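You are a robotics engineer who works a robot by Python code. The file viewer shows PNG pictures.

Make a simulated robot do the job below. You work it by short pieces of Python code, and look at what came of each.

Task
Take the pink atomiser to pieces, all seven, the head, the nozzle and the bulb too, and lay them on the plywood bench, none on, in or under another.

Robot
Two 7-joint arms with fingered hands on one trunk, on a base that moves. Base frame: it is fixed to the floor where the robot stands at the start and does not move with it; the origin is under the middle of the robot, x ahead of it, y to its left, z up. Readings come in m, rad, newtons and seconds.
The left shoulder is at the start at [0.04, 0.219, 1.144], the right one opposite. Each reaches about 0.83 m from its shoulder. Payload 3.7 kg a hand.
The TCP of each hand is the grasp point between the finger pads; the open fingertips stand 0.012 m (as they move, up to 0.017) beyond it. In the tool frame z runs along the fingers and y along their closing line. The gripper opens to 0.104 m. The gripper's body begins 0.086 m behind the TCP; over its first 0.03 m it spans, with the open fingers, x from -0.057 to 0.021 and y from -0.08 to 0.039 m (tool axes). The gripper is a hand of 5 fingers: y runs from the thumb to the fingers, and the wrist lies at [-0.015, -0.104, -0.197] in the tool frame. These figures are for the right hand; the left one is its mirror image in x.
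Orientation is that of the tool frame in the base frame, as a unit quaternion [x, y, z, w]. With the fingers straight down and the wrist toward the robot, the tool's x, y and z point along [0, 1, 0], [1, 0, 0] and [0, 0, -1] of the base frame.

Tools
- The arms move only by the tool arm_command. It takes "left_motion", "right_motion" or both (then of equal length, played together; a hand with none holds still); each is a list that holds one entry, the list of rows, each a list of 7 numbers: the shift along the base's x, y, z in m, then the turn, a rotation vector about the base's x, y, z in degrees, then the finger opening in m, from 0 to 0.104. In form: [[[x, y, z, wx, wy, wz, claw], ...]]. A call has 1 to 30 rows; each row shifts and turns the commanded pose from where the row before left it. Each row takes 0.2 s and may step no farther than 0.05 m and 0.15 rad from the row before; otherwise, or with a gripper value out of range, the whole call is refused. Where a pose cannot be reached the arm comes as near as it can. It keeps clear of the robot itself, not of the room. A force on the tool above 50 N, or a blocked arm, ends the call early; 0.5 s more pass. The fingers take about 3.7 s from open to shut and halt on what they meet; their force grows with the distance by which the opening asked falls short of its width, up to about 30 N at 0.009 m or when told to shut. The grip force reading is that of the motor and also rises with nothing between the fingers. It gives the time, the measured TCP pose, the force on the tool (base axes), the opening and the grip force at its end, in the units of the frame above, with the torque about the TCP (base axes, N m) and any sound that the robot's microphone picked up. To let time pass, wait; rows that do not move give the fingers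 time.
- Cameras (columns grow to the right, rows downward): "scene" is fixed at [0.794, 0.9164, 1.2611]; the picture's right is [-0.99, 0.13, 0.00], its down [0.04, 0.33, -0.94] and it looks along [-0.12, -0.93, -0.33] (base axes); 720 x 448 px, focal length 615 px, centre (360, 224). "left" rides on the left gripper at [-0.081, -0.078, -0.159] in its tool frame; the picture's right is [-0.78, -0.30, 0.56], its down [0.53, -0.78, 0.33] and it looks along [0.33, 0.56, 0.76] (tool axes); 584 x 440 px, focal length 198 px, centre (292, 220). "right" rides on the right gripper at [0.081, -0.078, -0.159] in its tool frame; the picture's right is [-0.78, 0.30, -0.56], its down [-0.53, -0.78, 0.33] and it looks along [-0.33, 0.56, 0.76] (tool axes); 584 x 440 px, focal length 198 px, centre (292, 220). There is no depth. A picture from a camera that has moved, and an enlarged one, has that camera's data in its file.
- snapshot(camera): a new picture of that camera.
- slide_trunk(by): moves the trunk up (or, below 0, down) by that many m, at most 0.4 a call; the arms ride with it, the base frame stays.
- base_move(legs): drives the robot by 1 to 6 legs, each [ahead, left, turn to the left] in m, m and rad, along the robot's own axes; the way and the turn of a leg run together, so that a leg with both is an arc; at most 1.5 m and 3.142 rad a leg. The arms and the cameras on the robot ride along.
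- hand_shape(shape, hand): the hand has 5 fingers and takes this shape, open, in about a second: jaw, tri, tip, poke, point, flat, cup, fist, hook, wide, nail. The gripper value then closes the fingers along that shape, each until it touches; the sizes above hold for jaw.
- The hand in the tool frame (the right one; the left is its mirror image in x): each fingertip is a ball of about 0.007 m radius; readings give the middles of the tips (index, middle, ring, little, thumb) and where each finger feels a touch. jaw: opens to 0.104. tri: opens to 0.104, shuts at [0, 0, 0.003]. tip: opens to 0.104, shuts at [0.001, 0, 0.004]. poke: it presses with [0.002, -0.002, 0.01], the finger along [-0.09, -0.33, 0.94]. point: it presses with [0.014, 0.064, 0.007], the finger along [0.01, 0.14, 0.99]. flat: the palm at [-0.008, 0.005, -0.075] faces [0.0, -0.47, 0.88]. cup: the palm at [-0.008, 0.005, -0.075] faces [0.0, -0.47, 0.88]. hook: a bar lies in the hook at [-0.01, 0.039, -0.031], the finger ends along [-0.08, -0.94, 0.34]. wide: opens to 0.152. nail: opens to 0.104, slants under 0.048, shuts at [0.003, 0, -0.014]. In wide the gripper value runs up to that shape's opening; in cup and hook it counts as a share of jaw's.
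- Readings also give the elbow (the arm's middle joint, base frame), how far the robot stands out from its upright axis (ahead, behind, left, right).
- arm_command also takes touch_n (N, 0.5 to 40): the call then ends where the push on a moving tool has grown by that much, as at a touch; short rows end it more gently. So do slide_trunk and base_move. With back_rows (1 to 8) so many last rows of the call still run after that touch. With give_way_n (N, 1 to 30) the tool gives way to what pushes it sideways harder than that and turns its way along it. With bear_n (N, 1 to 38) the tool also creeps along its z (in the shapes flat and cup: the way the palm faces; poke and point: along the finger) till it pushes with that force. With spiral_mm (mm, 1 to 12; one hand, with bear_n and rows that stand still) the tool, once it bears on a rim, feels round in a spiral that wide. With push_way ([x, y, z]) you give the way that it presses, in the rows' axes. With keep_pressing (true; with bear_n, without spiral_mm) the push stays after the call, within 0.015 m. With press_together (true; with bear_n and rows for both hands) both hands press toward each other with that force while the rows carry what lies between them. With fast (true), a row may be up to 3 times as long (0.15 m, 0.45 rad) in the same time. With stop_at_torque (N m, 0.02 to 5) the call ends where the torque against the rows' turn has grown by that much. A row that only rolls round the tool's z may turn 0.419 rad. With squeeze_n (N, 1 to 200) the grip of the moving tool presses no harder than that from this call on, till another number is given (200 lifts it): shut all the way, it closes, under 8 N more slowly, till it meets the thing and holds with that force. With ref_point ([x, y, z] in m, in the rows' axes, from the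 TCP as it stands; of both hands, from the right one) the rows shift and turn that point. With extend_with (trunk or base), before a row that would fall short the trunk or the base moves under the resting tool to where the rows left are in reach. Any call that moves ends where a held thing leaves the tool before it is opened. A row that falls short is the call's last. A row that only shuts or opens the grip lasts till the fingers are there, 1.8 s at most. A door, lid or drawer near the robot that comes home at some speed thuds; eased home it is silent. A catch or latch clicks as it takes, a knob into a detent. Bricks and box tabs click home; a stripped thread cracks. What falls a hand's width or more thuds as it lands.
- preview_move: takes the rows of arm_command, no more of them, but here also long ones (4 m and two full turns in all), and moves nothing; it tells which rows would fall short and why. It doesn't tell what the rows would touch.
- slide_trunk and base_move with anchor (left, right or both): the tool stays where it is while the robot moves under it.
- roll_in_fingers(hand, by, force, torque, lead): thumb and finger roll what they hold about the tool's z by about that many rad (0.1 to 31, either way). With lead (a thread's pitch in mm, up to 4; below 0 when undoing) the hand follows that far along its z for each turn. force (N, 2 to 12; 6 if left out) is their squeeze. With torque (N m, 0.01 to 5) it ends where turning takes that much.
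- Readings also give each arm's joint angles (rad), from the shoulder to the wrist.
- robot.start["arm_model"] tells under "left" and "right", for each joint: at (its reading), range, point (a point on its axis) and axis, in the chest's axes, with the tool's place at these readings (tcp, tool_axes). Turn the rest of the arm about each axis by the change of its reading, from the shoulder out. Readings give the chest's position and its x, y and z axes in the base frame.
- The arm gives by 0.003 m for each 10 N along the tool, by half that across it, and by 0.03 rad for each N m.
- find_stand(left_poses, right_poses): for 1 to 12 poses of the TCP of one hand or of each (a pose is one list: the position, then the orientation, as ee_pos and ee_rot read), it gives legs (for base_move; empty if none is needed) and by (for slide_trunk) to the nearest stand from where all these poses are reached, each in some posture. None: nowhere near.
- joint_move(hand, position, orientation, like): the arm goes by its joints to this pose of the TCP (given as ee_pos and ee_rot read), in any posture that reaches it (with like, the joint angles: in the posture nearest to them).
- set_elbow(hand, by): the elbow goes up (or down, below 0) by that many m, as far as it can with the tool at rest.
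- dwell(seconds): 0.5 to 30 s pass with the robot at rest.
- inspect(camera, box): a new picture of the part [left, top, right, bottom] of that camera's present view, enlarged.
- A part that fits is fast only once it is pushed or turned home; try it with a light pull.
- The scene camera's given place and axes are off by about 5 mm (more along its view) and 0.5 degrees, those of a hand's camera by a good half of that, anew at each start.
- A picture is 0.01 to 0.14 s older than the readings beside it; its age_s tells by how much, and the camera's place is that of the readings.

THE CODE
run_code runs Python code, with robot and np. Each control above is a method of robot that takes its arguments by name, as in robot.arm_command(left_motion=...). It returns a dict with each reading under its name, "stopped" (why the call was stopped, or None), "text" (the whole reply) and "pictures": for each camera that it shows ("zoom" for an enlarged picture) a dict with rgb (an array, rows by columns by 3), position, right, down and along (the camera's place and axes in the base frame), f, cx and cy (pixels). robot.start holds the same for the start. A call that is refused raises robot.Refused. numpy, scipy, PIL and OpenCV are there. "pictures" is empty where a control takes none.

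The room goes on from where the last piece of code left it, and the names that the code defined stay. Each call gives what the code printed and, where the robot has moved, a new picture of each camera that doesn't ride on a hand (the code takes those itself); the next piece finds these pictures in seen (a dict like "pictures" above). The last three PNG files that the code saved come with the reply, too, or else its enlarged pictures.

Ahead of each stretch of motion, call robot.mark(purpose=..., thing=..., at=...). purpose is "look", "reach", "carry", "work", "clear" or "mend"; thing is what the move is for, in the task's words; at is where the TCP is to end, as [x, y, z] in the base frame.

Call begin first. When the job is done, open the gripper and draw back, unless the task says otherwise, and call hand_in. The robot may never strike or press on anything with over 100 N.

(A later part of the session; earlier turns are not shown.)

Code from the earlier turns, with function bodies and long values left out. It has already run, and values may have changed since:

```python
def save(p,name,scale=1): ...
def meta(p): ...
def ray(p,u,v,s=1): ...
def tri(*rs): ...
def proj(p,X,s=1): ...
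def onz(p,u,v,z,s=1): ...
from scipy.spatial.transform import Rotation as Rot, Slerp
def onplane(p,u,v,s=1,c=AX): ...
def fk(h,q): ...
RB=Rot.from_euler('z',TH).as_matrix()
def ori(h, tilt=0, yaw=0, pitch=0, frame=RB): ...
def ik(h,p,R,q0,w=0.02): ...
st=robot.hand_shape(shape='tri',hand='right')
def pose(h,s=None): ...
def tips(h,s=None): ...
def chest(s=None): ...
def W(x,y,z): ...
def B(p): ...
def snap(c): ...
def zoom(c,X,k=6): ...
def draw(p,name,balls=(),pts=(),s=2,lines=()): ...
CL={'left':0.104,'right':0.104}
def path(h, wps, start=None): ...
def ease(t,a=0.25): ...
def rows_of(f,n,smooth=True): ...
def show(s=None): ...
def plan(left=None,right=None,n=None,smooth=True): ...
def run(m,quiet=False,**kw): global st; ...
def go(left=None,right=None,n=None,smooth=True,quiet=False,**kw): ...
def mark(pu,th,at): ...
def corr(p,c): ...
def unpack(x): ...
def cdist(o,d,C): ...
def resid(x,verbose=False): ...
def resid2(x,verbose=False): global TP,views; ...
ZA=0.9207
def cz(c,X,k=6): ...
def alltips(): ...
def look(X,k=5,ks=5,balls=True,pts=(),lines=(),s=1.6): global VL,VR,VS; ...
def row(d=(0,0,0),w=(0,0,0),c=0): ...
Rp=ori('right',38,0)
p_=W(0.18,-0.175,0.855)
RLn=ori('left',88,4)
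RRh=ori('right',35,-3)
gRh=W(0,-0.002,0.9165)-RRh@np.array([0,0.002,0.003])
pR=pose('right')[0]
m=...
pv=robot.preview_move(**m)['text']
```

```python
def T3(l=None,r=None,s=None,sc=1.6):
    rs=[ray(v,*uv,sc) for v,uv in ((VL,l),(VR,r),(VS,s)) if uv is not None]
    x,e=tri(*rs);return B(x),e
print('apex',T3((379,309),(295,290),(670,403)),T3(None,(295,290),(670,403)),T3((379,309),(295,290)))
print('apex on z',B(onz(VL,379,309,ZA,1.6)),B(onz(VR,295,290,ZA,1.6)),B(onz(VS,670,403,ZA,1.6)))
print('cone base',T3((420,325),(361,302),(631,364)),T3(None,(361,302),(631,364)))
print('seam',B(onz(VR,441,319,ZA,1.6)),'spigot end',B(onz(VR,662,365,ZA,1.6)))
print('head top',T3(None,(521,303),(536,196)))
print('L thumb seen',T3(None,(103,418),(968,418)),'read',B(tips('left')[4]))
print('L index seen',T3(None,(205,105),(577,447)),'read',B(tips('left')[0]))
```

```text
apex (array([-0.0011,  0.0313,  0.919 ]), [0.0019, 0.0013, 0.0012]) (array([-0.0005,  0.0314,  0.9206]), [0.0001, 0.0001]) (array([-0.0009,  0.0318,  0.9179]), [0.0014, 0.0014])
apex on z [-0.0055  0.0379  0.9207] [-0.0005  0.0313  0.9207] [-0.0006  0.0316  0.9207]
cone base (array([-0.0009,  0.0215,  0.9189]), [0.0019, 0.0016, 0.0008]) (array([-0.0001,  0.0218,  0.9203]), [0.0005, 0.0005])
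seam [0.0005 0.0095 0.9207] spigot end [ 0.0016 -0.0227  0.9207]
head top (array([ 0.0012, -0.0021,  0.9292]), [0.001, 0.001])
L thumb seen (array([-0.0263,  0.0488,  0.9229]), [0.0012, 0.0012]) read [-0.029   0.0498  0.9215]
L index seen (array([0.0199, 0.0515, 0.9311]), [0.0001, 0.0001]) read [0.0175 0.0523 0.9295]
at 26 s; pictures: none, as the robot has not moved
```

```python
OL=RB@np.array([0.002,-0.0015,0.0018])
RLn=ori('left',89,2.5);RRh=ori('right',35,-3)
gRh=W(0.001,-0.0025,0.9165)-RRh@np.array([0,0.002,0.003])
gLn=W(0.0001,0.0185,0.9205)-OL-RLn@np.array([0,0.0025,0.0035])
mark('reach','head and nozzle',gLn)
go(left=[(gLn,RLn,0.026)],right=[(gRh,RRh,0.03)],n=7)
run({'right_motion':[[row(c=0.008),row(c=0.008)]]},squeeze_n=25)
look(W(0,0.005,0.915),5,6,balls=True)
```

```text
t 28.1 stopped: None
  left B [-0.0017  0.0248  0.9189] F(bench) [0.1 0.1 0.1] T [ 0.01 -0.02  0.01] w 0.0277 g 0.0 q [0.239, 0.66, -0.574, 1.836, 1.941, -0.278, 0.312]
  right B [-0.0013 -0.004   0.9174] F(bench) [-0.3  0.5  0.2] T [ 0.01 -0.01 -0.01] w 0.0309 g 0.0 q [1.29, 0.599, -1.503, 2.025, -2.52, 1.037, -1.276]
  | left joints allow a turn about the tool's z of: [2.967, 0.0]
  | right joints allow a turn about the tool's z of: [5.236, -2.793]
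t 29.6 stopped: None
  left B [-0.0017  0.0247  0.9189] F(bench) [ 0.5 -0.4  0.3] T [-0.04 -0.    0.02] w 0.0277 g 0.2 q [0.239, 0.66, -0.574, 1.836, 1.941, -0.278, 0.312]
  right B [-0.0015 -0.0043  0.917 ] F(bench) [-1.   0.1 -0.5] T [-0.08  0.02 -0.05] w 0.0171 g 24.4 q [1.29, 0.599, -1.503, 2.026, -2.52, 1.038, -1.276]
  | left_mean force: [0.07, -0.06, 0.16]
  | right_mean force: [-0.39, -0.21, 0.01]
  | right_touch: [[0.0074, 0.0118, 0.0017], [-0.0055, 0.0128, 0.0048], -, -, [0.0, -0.0085, 0.0008]]
  | right joints allow a turn about the tool's z of: [5.236, -2.793]
at 30 s; pictures: scene, zl.png, zr.png, zs.png
```

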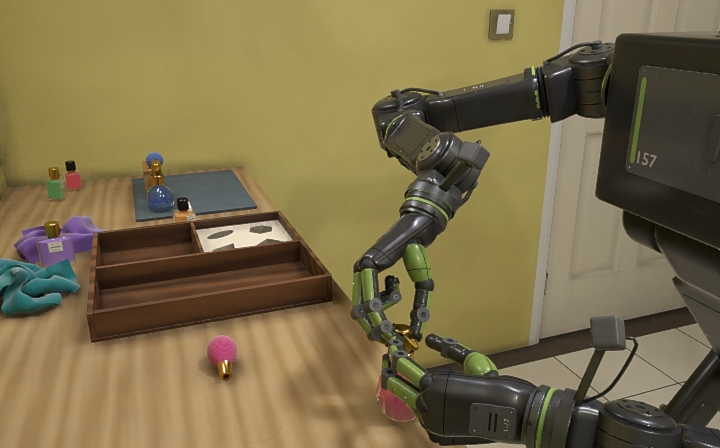

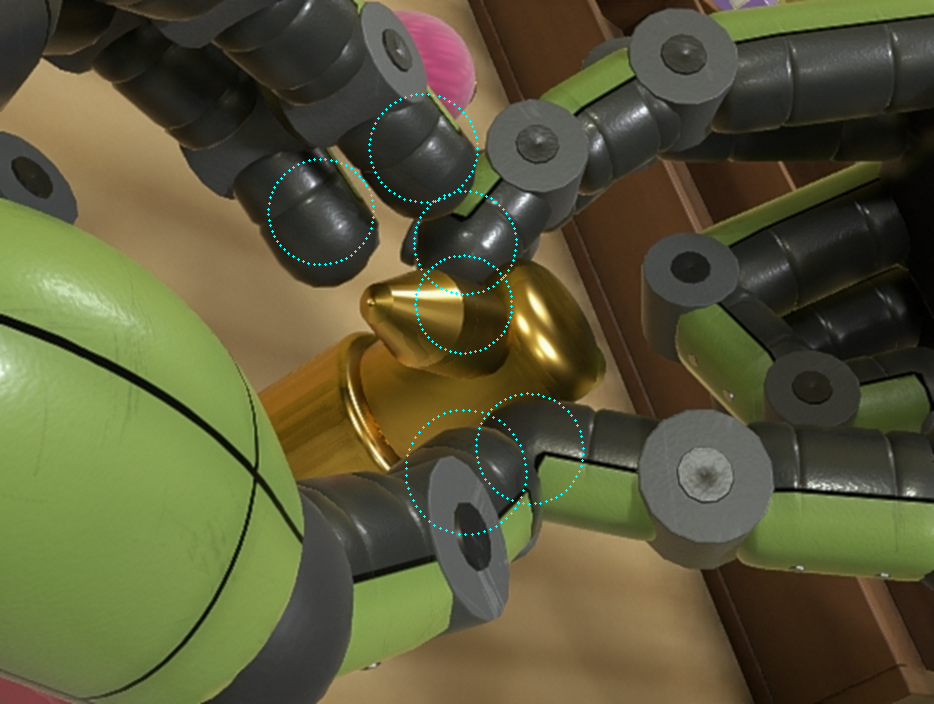

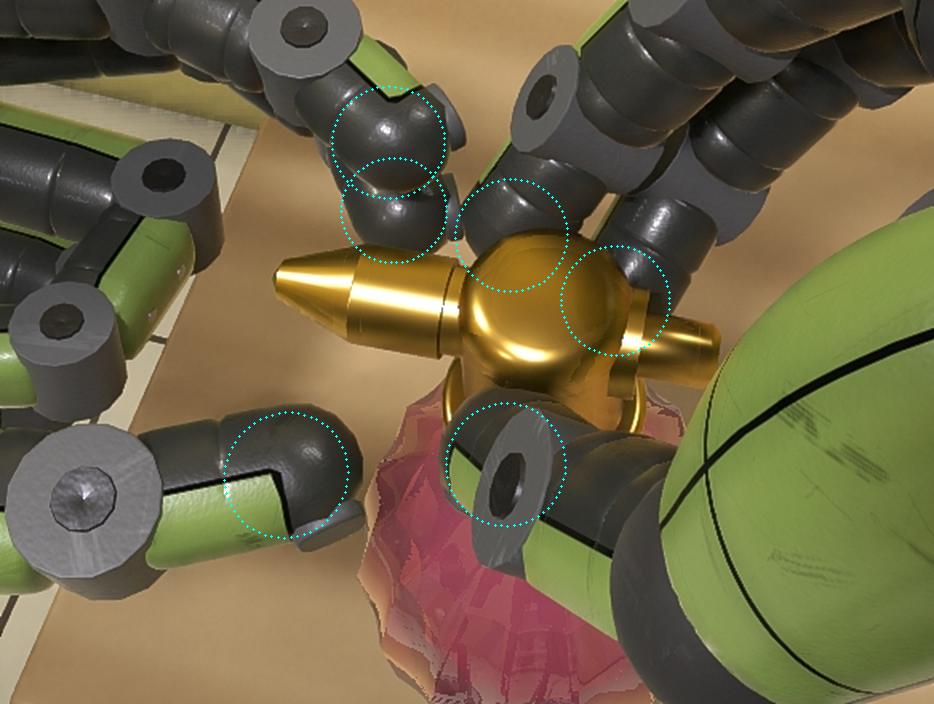

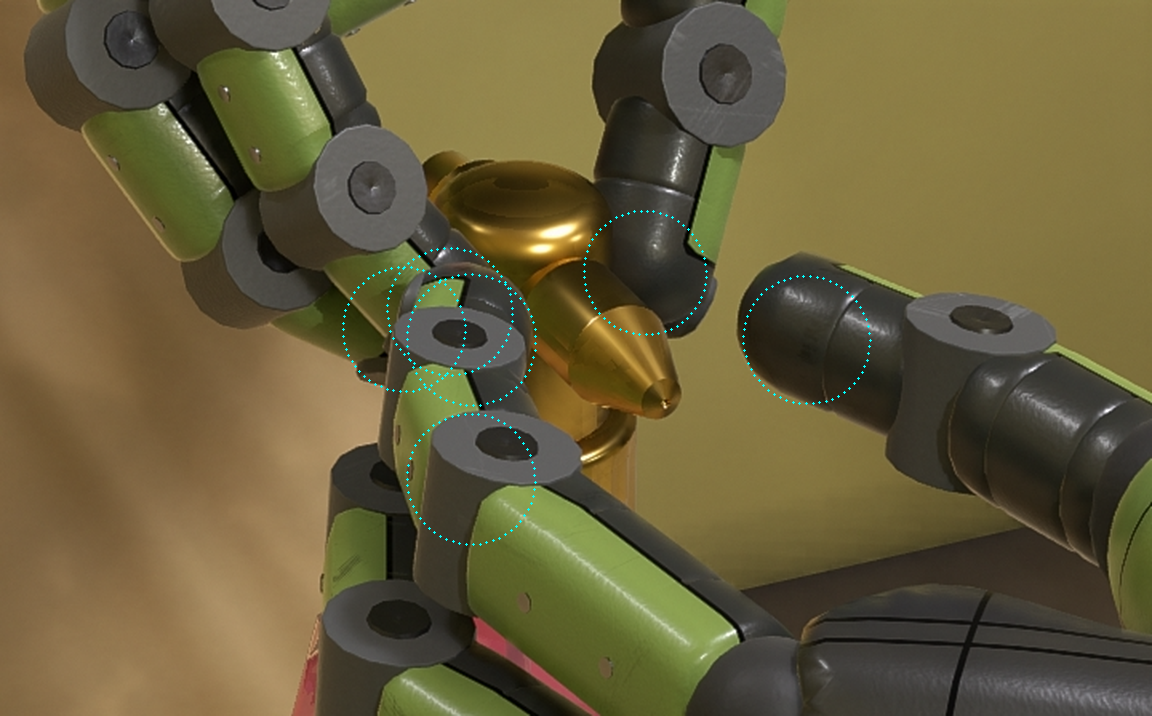

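```python
print('apex',T3(None,(273,276),(661,399)),'cone base',T3(None,(354,292),(622,360)))
print('L thumb seen',T3(None,(293,474),(803,325)),'read',B(tips('left')[4]))
print('L index seen',T3(None,(393,135),(464,327)),'read',B(tips('left')[0]),B(tips('left')[1]))
mark('reach','nozzle',pose('left')[0]+RB@np.array([0,-0.002,0]))
run({'left_motion':[[row((-0.0005,-0.002,0),c=0.021),row(c=0.0),row(c=0.0)]]},squeeze_n=16)
print(st['left_fingertips'])
look(W(0,0.005,0.915),5,6,balls=False)
```

```text
apex (array([0.    , 0.0307, 0.9208]), [0.0, 0.0]) cone base (array([0.0003, 0.0208, 0.9203]), [0.0003, 0.0003])
L thumb seen (array([-0.0228,  0.0201,  0.9192]), [0.0001, 0.0001]) read [-0.0227  0.0211  0.9179]
L index seen (array([0.0189, 0.0207, 0.9283]), [0.0001, 0.0001]) read [0.0184 0.0213 0.9269] [0.0186 0.022  0.9099]
t 31.7 stopped: None
  left B [-0.0043  0.0218  0.9173] F(bench) [ 0.3 -0.7 -0.9] T [0.   0.01 0.01] w 0.0023 g 11.4 q [0.241, 0.66, -0.583, 1.84, 1.934, -0.269, 0.319]
  right B [-0.0013 -0.0043  0.917 ] F(bench) [-0.4  0.8  0.6] T [-0.01  0.02 -0.02] w 0.0165 g 25.4 q [1.292, 0.599, -1.503, 2.023, -2.515, 1.037, -1.279]
  | left_mean force: [0.46, -0.39, 0.14]
  | left_touch: [[-0.0059, 0.0082, 0.0042], [0.0048, 0.0044, 0.0039], -, -, [-0.0011, -0.0031, 0.0031]]
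  | right_mean force: [-0.82, 0.24, -0.23]
  | right_touch: [[0.0068, 0.012, 0.0024], [-0.0063, 0.0123, 0.0056], -, -, [-0.0003, -0.008, 0.0009]]
  | left joints allow a turn about the tool's z of: [2.967, 0.0]
[[-0.0089, 0.0094, 0.0042], [0.0088, 0.006, 0.0024], [0.0237, -0.0065, -0.0623], [0.0357, -0.0084, -0.067], [0.0001, -0.0085, 0.0034]]
at 32 s; pictures: scene, zl.png, zr.png, zs.png
```

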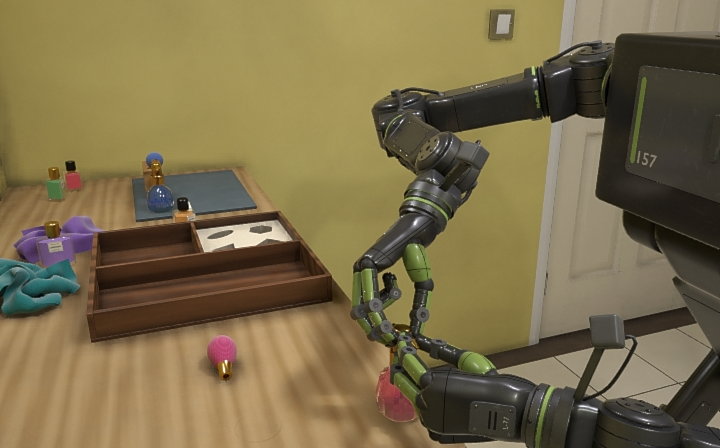

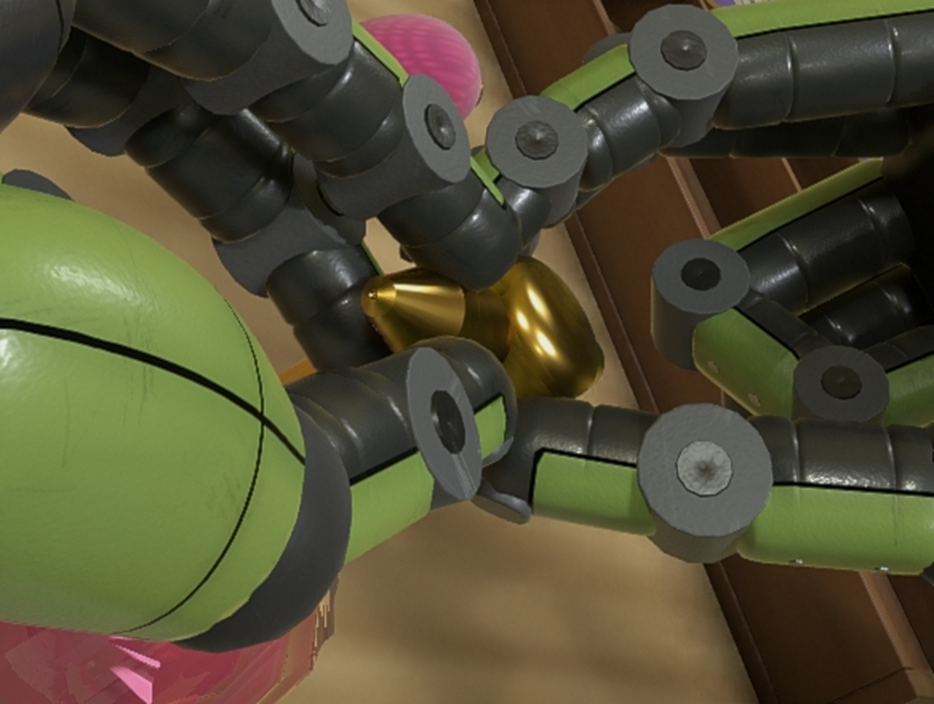

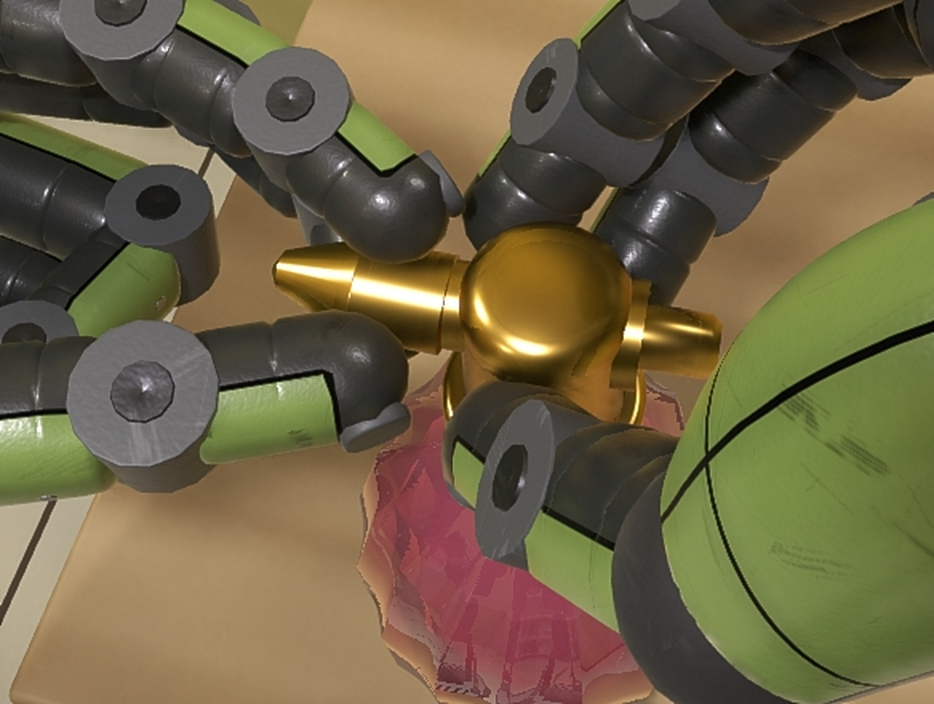

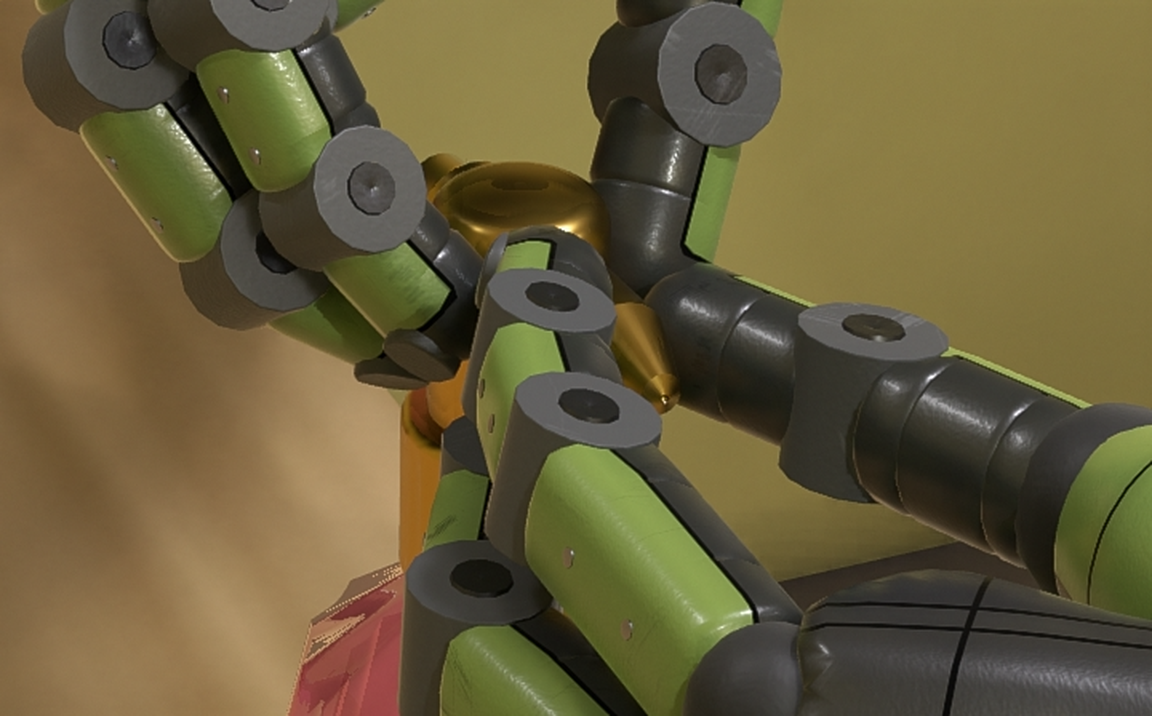

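```python
mark('work','nozzle',pose('left')[0]+RB@np.array([-0.0005,0.012,0]))
run({'left_motion':[[row((-0.00006,0.0015,0.00003),c=0.0) for _ in range(8)]]},touch_n=10)
print(st['left_fingertips'])
look(W(0,0.01,0.915),5,6,balls=False)
```

```text
t 33.8 stopped: None
  left B [-0.003   0.0334  0.9185] F(bench) [ 0.5 -0.6  0.4] T [ 0.02 -0.01 -0.01] w 0.0006 g 11.5 q [0.215, 0.663, -0.538, 1.836, 1.962, -0.305, 0.291]
  right B [-0.0023 -0.0043  0.9174] F(bench) [-1.4  0.6  1.4] T [0.04 0.   0.02] w 0.0167 g 17.6 q [1.292, 0.599, -1.503, 2.026, -2.517, 1.037, -1.278]
  | left_touch: [[-0.0075, 0.0076, 0.003], [0.0044, 0.0041, 0.003], -, -, [-0.0023, -0.0019, 0.0022]]
  | right_touch: [[0.0072, 0.0105, 0.0023], [-0.007, 0.0108, 0.0073], -, -, [-0.0002, -0.0076, 0.001]]
  | left joints allow a turn about the tool's z of: [2.793, 0.0]
  | heard: pop
[[-0.011, 0.0085, 0.0039], [0.008, 0.0042, 0.0038], [0.0257, -0.0044, -0.0653], [0.037, -0.0054, -0.0712], [-0.0007, -0.0068, 0.003]]
at 34 s; pictures: scene, zl.png, zr.png, zs.png
```

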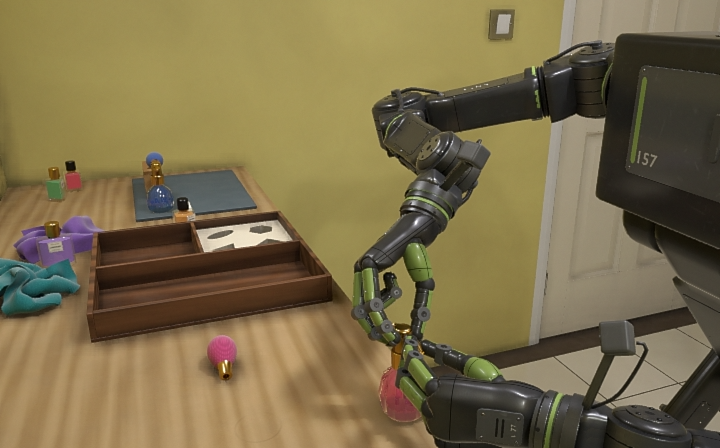

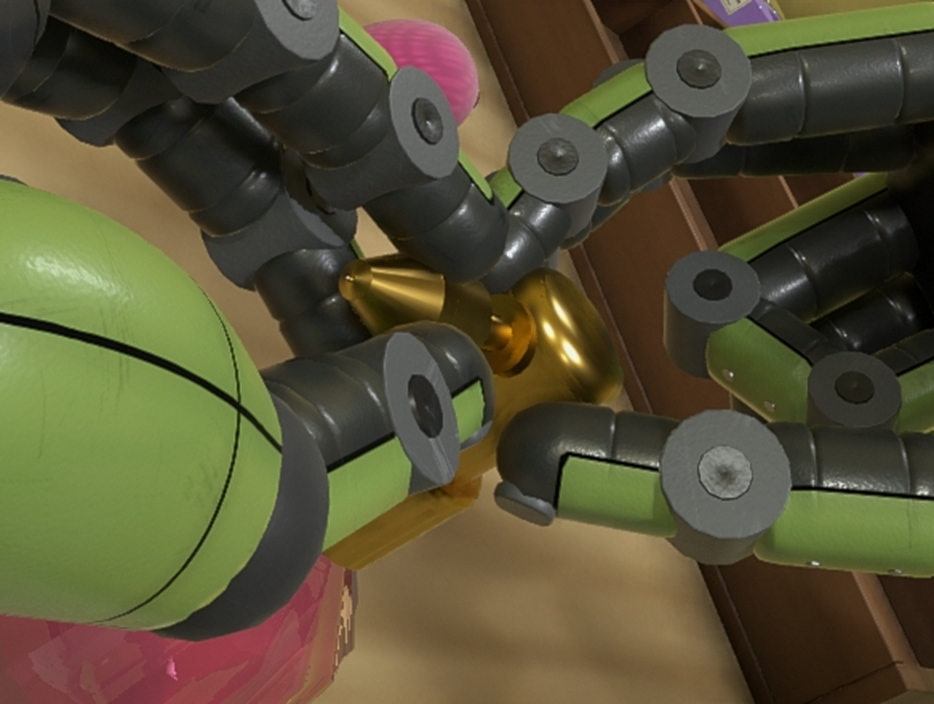

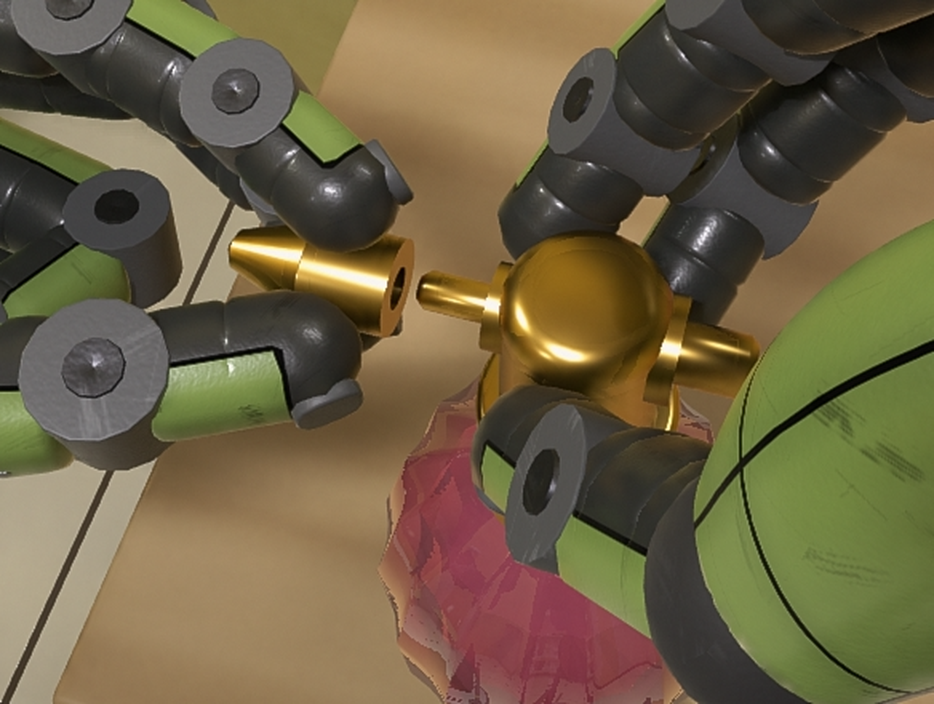

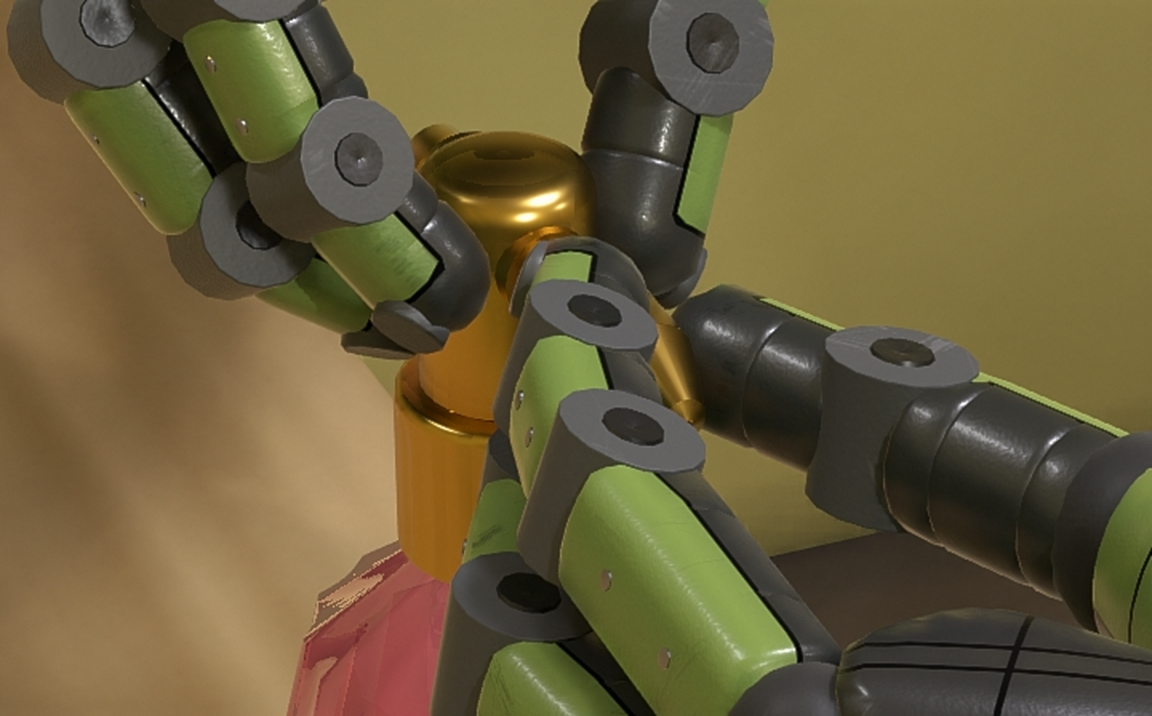

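```python
ap=T3(None,(228,248),(692,414));print(ap,T3((346,283),(228,248)),T3((405,293),(303,270)))
a1=T3((346,283),(228,248))[0];a2=T3((405,293),(303,270))[0]
print('dir',(a2-a1)/np.linalg.norm(a2-a1))
for zz in (0.919,0.9205,0.922): print(B(onz(VR,398,286,zz,1.6)),proj(VL,onz(VR,398,286,zz,1.6)-OL*0.7,1.6))
print(proj(VL,W(*ap[0])-OL*0.7,1.6))
HS=np.array([[.009,.015,.004,.008],[-.009,.015,.004,.008],[0,-.015,.002,.009],[.012,.035,-.03,.011],[-.009,.045,-.03,.011],[.012,.025,-.075,.014],[-.009,.03,-.075,.014],[-.03,.02,-.075,.014],[-.046,.01,-.075,.014],[-.028,.025,-.035,.01],[-.046,.01,-.04,.01],[-.026,0,-.04,.01],[0,-.03,-.03,.011],[0.003,-.04,-.065,.015],[.003,-.01,-.10,.02],[-.035,-.01,-.10,.022],[-.015,-.045,-.125,.04],[-.015,-.075,-.16,.04],[-.015,-.104,-.197,.05],[.087,-.088,-.173,.027],[.05,-.07,-.165,.012]])
def sph(h,p,R):
    X=HS[:,:3].copy()
    if h=='left':X[:,0]*=-1
    return X@R.T+p,HS[:,3]
def clear(m,frm=3):
    P={h:list(pose(h)) for h in ('left','right')};out=[]
    n=len(list(m.values())[0][0])
    for i in range(n):
        for h in P:
            if h+'_motion' in m:
                r_=m[h+'_motion'][0][i];P[h]=[P[h][0]+r_[:3],Rot.from_rotvec(r_[3:6],degrees=True).as_matrix()@P[h][1]]
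        A,ra=sph('left',*P['left']);C,rc=sph('right',*P['right'])
        D=np.linalg.norm(A[:,None]-C[None],axis=2)-ra[:,None]-rc[None];D=D[frm:,frm:]
        k=np.unravel_index(D.argmin(),D.shape);out.append((round(float(D.min()),3),int(k[0]+frm),int(k[1]+frm)))
    return out
Rn=ori('left',0,-60)
m=plan(left=[(W(0.005,0.06,0.922),ori('left',80,-4),None),(W(0.13,0.05,0.895),ori('left',28,-48),None),(W(0.17,-0.005,0.85),Rn,None)])
print(len(m['left_motion'][0]),clear(m));print(robot.preview_move(**m)['text'])
```

```text
(array([0.0004, 0.0424, 0.9229]), [0.0005, 0.0005]) (array([0.0005, 0.0426, 0.9198]), [0.0018, 0.0018]) (array([0.0002, 0.0323, 0.9212]), [0.0009, 0.0009])
dir [-0.0311 -0.9904  0.1347]
[0.003  0.0211 0.919 ] [425.0099 307.7408]
[0.0023 0.0207 0.9205] [437.1731 307.4272]
[0.0016 0.0204 0.922 ] [449.4153 307.1116]
[357.0747 268.7472]
18 [(0.06, 3, 3), (0.064, 3, 3), (0.072, 3, 3), (0.076, 3, 3), (0.074, 3, 3), (0.073, 3, 3), (0.076, 3, 3), (0.08, 3, 3), (0.086, 3, 3), (0.093, 3, 3), (0.1, 3, 4), (0.107, 3, 4), (0.107, 3, 4), (0.095, 19, 5), (0.071, 19, 5), (0.054, 19, 5), (0.044, 19, 5), (0.041, 19, 5)]
every row is in reach
left fingertips at the last pose, as now bent (base frame): [[0.831, 0.358, 0.846], [0.842, 0.375, 0.847], [0.849, 0.392, 0.916], [0.857, 0.401, 0.921], [0.828, 0.377, 0.847]]
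at 34 s; pictures: scene
```

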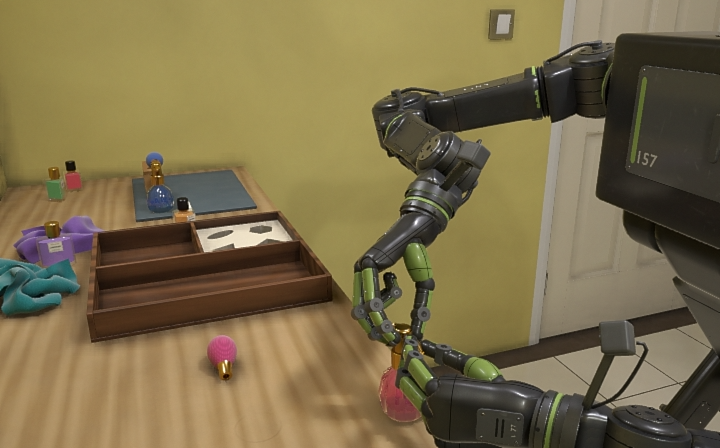

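```python
Rn=ori('left',-2,-62)
m=plan(left=[(W(0.005,0.06,0.922),ori('left',80,-4),None),(W(0.135,0.04,0.895),ori('left',28,-48),None),(W(0.18,-0.022,0.848),Rn,None)],n=20)
print(min(clear(m)));pv=robot.preview_move(**m)['text'];print(pv)
if pv.startswith('every row'):
    mark('carry','nozzle',W(0.18,-0.022,0.834))
    run(m)
    look(pose('left')[0]-[0,0,0.005],5,6,balls=False)
```

```text
(0.029, 19, 5)
every row is in reach
left fingertips at the last pose, as now bent (base frame): [[0.844, 0.345, 0.843], [0.855, 0.361, 0.845], [0.861, 0.376, 0.915], [0.87, 0.385, 0.92], [0.841, 0.363, 0.845]]
t 37.4 stopped: stopped in row 17 (left hand): the held thing left the tool; the commanded pose is now the measured one
  left B [0.1654 0.0005 0.8646] F(bench) [-0.1  0.5  0.7] T [ 0.01 -0.   -0.02] w 0.0002 g 16.2 q [1.264, 0.134, -1.012, 0.635, 1.477, -1.147, -0.641]
  right B [-0.0016 -0.005   0.9182] F(bench) [-0.1  0.6  0.5] T [ 0.    0.09 -0.01] w 0.0179 g 17.7 q [1.292, 0.599, -1.503, 2.03, -2.517, 1.042, -1.276]
  | right_touch: [[0.0071, 0.0114, 0.0024], [-0.006, 0.0113, 0.0036], -, -, [-0.0004, -0.0087, 0.0026]]
  | left joints allow a turn about the tool's z of: [0.175, -1.92]
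  | stopped in row 17 (left hand): the held thing left the tool; the commanded pose is now the measured one
at 37 s; pictures: scene, zl.png, zr.png, zs.png
```

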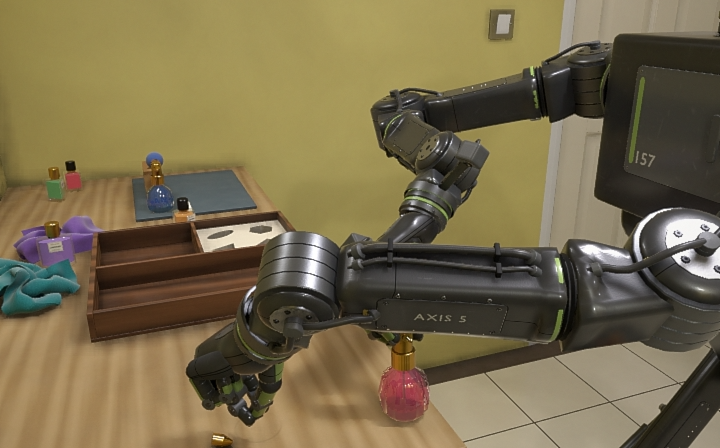

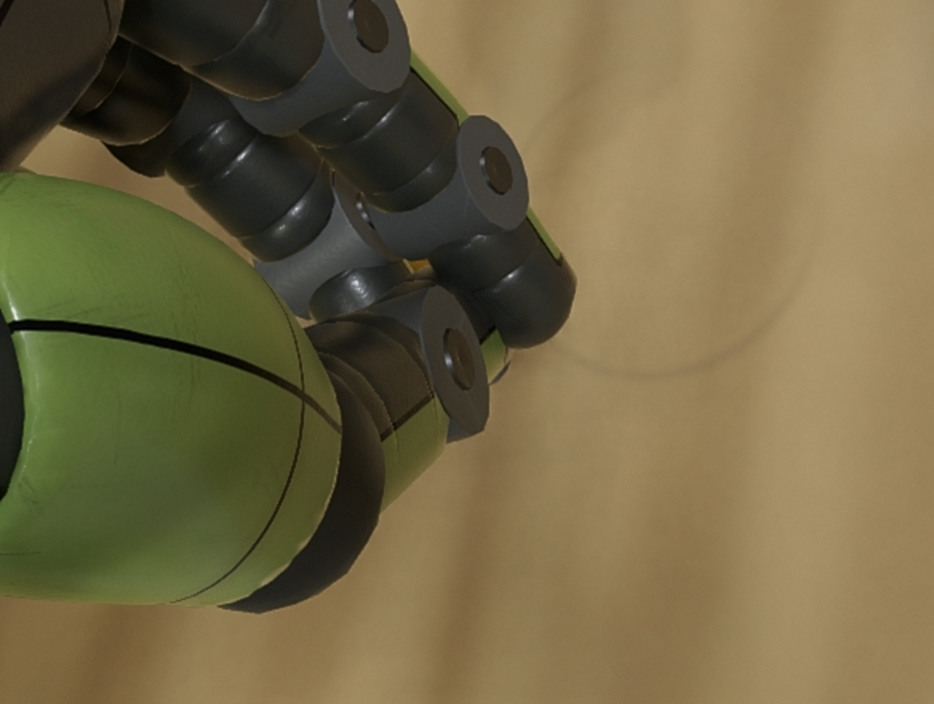

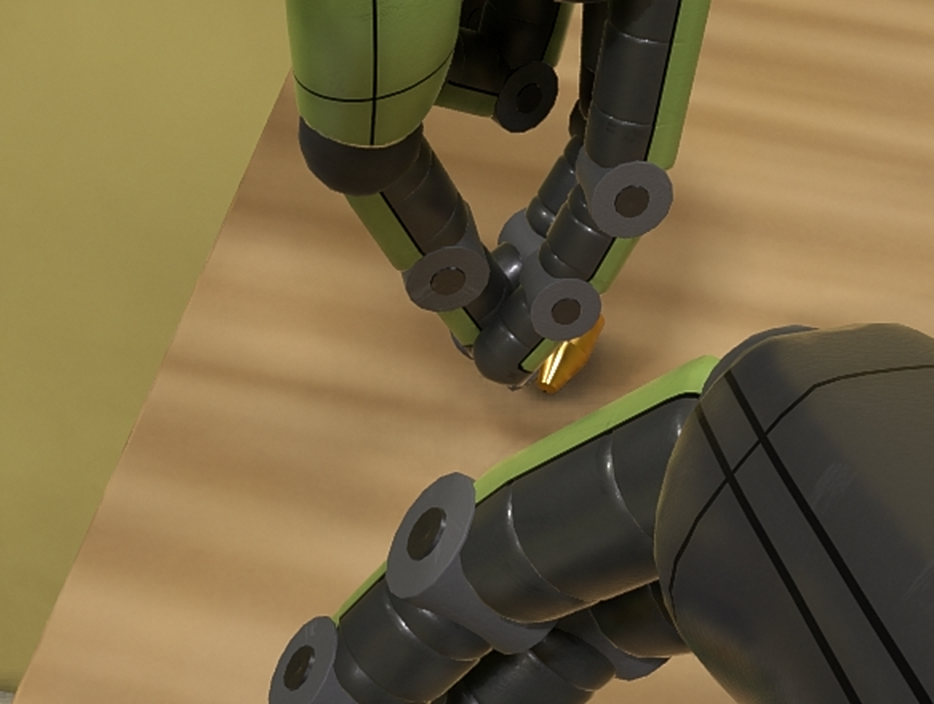

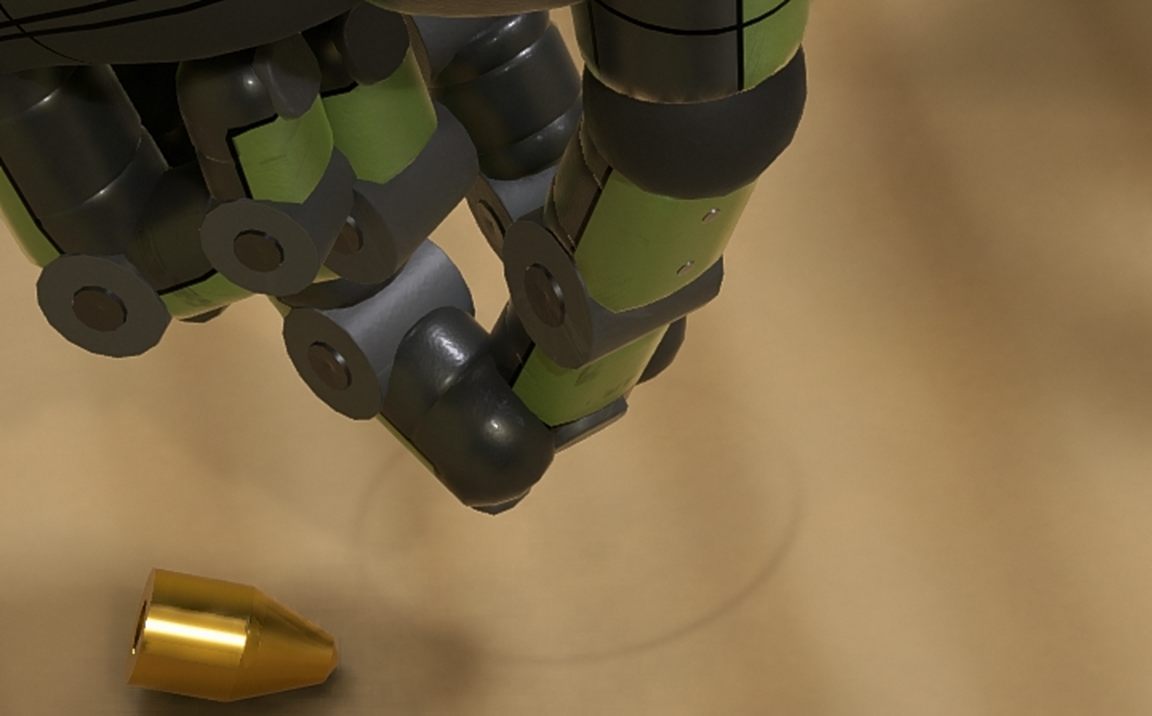

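```python
print('nozzle before',B(onz(VS,210,635,0.829,1.6)),T3(None,(547,392),(337,655)))
NZ=onz(VS,210,635,0.829,1.6)
v=cz('scene',NZ,6);draw(v,'zs.png',pts=[NZ],s=1.6)
v2=cz('right',W(0,0,0.89),4);draw(v2,'zr.png',s=1.6)
v3=snap('left');save(v3,'l.png',2)
print(robot.preview_move(left_motion=[[row(c=0.0)]])['text'])
```

```text
nozzle before [ 0.203  -0.0186  0.829 ] (array([ 0.1897, -0.0155,  0.8245]), [0.0004, 0.0004])
every row is in reach
left fingertips at the last pose, as now bent (base frame): [[0.822, 0.371, 0.864], [0.836, 0.383, 0.86], [0.847, 0.406, 0.926], [0.855, 0.416, 0.929], [0.828, 0.377, 0.866]]
at 37 s; pictures: scene, zs.png, zr.png, l.png
```

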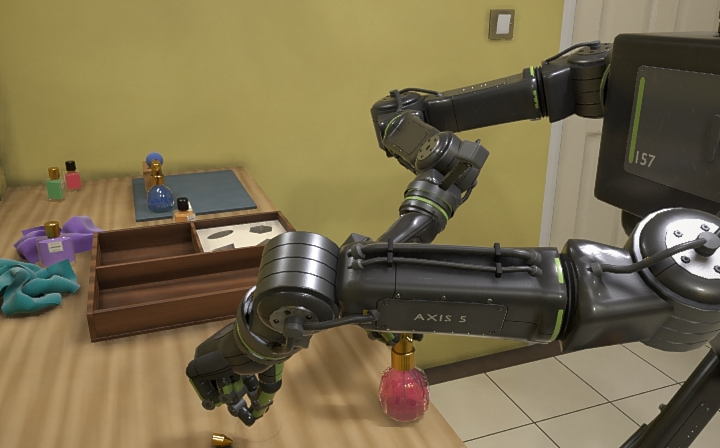

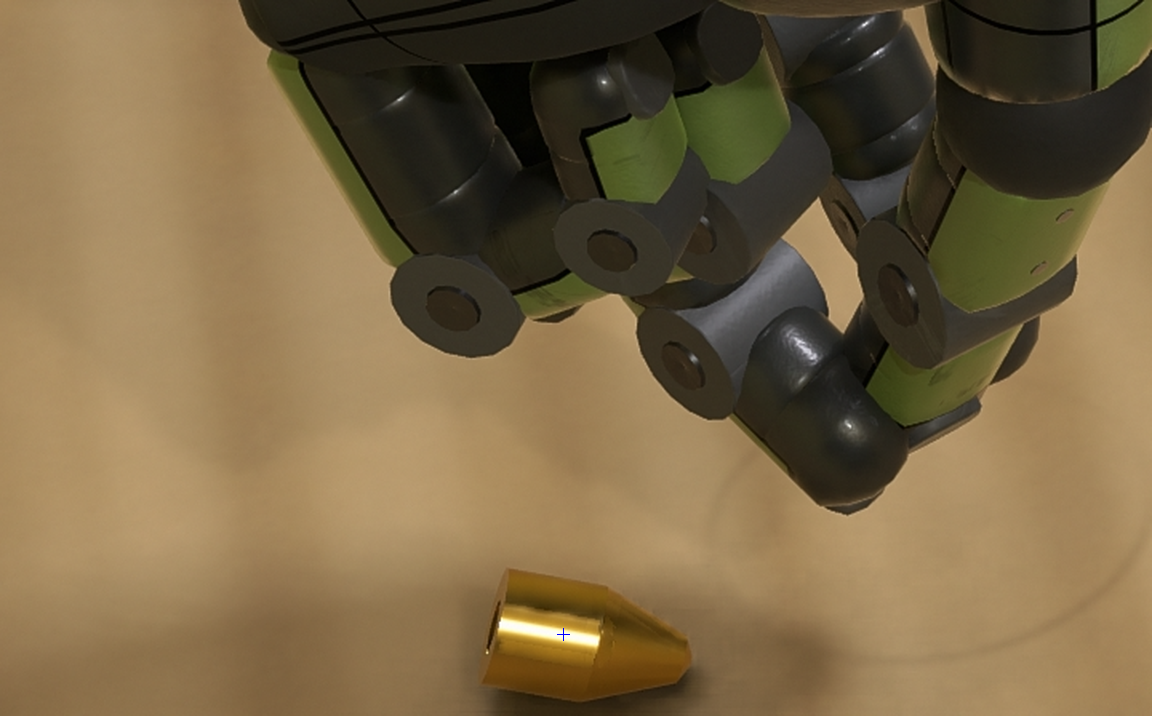

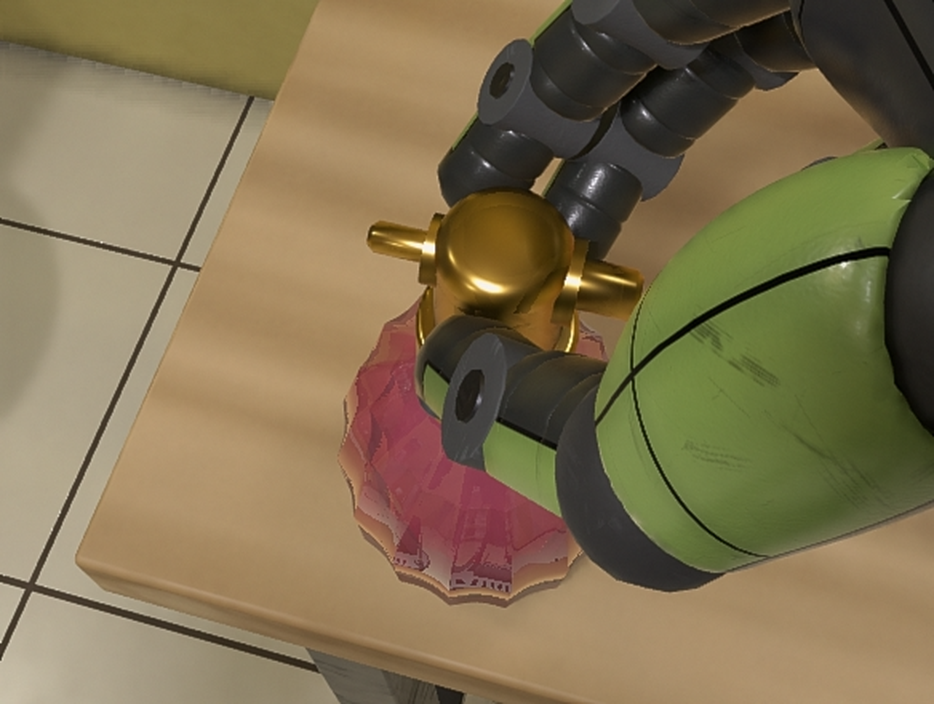

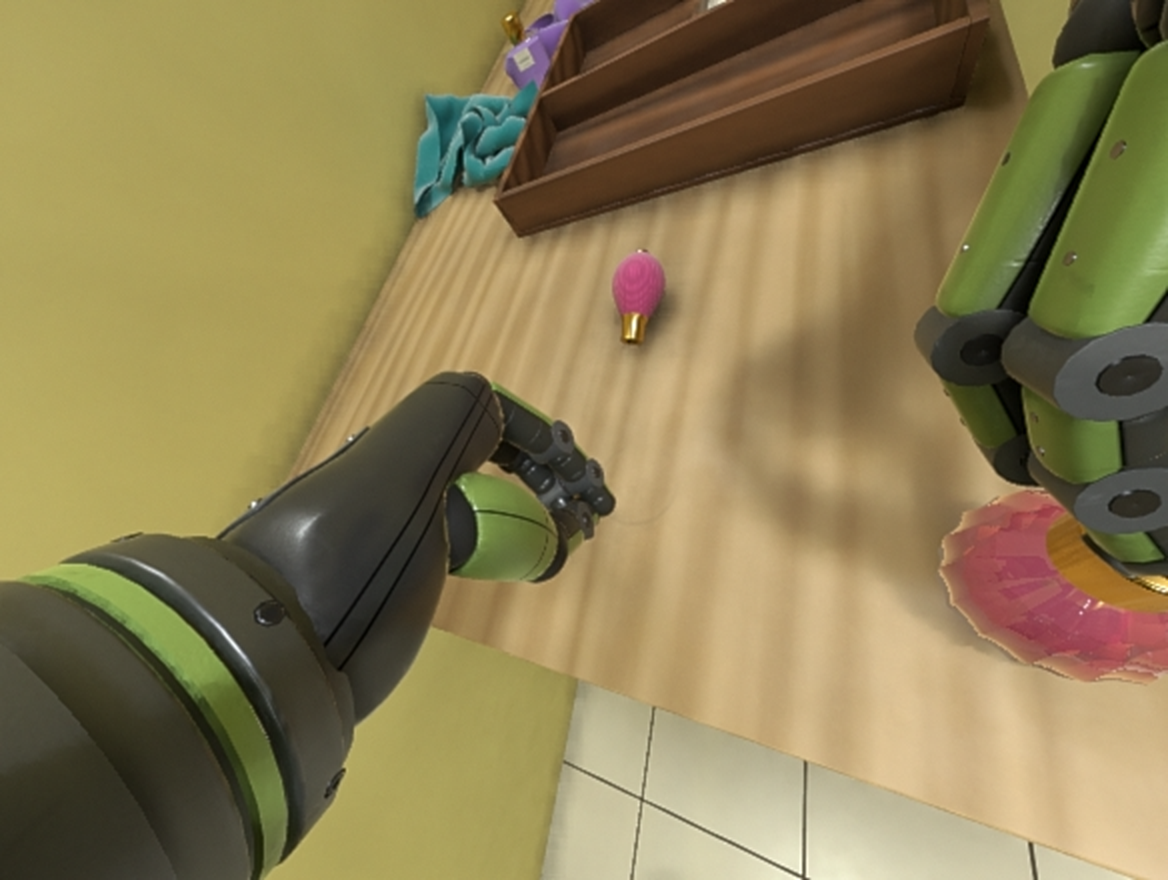

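```python
def circ(c,r_,n=(0,0,1),k=48):
    n=np.array(n,float);n/=np.linalg.norm(n);a=np.cross(n,[1,0.1,0]);a/=np.linalg.norm(a);b_=np.cross(n,a)
    return [c+r_*(np.cos(t)*a+np.sin(t)*b_) for t in np.linspace(0,2*np.pi,k)]
def bottle(x,y): return [circ(W(x,y,0.8812),0.0133),circ(W(x,y,0.900),0.0133),circ(W(x,y,0.8485),0.0293),circ(W(x,y,0.8225),0.0215)]
look(W(0,0,0.868),3,4,balls=False,lines=bottle(0,0))
```

```text
at 37 s; pictures: zl.png, zr.png, zs.png
```

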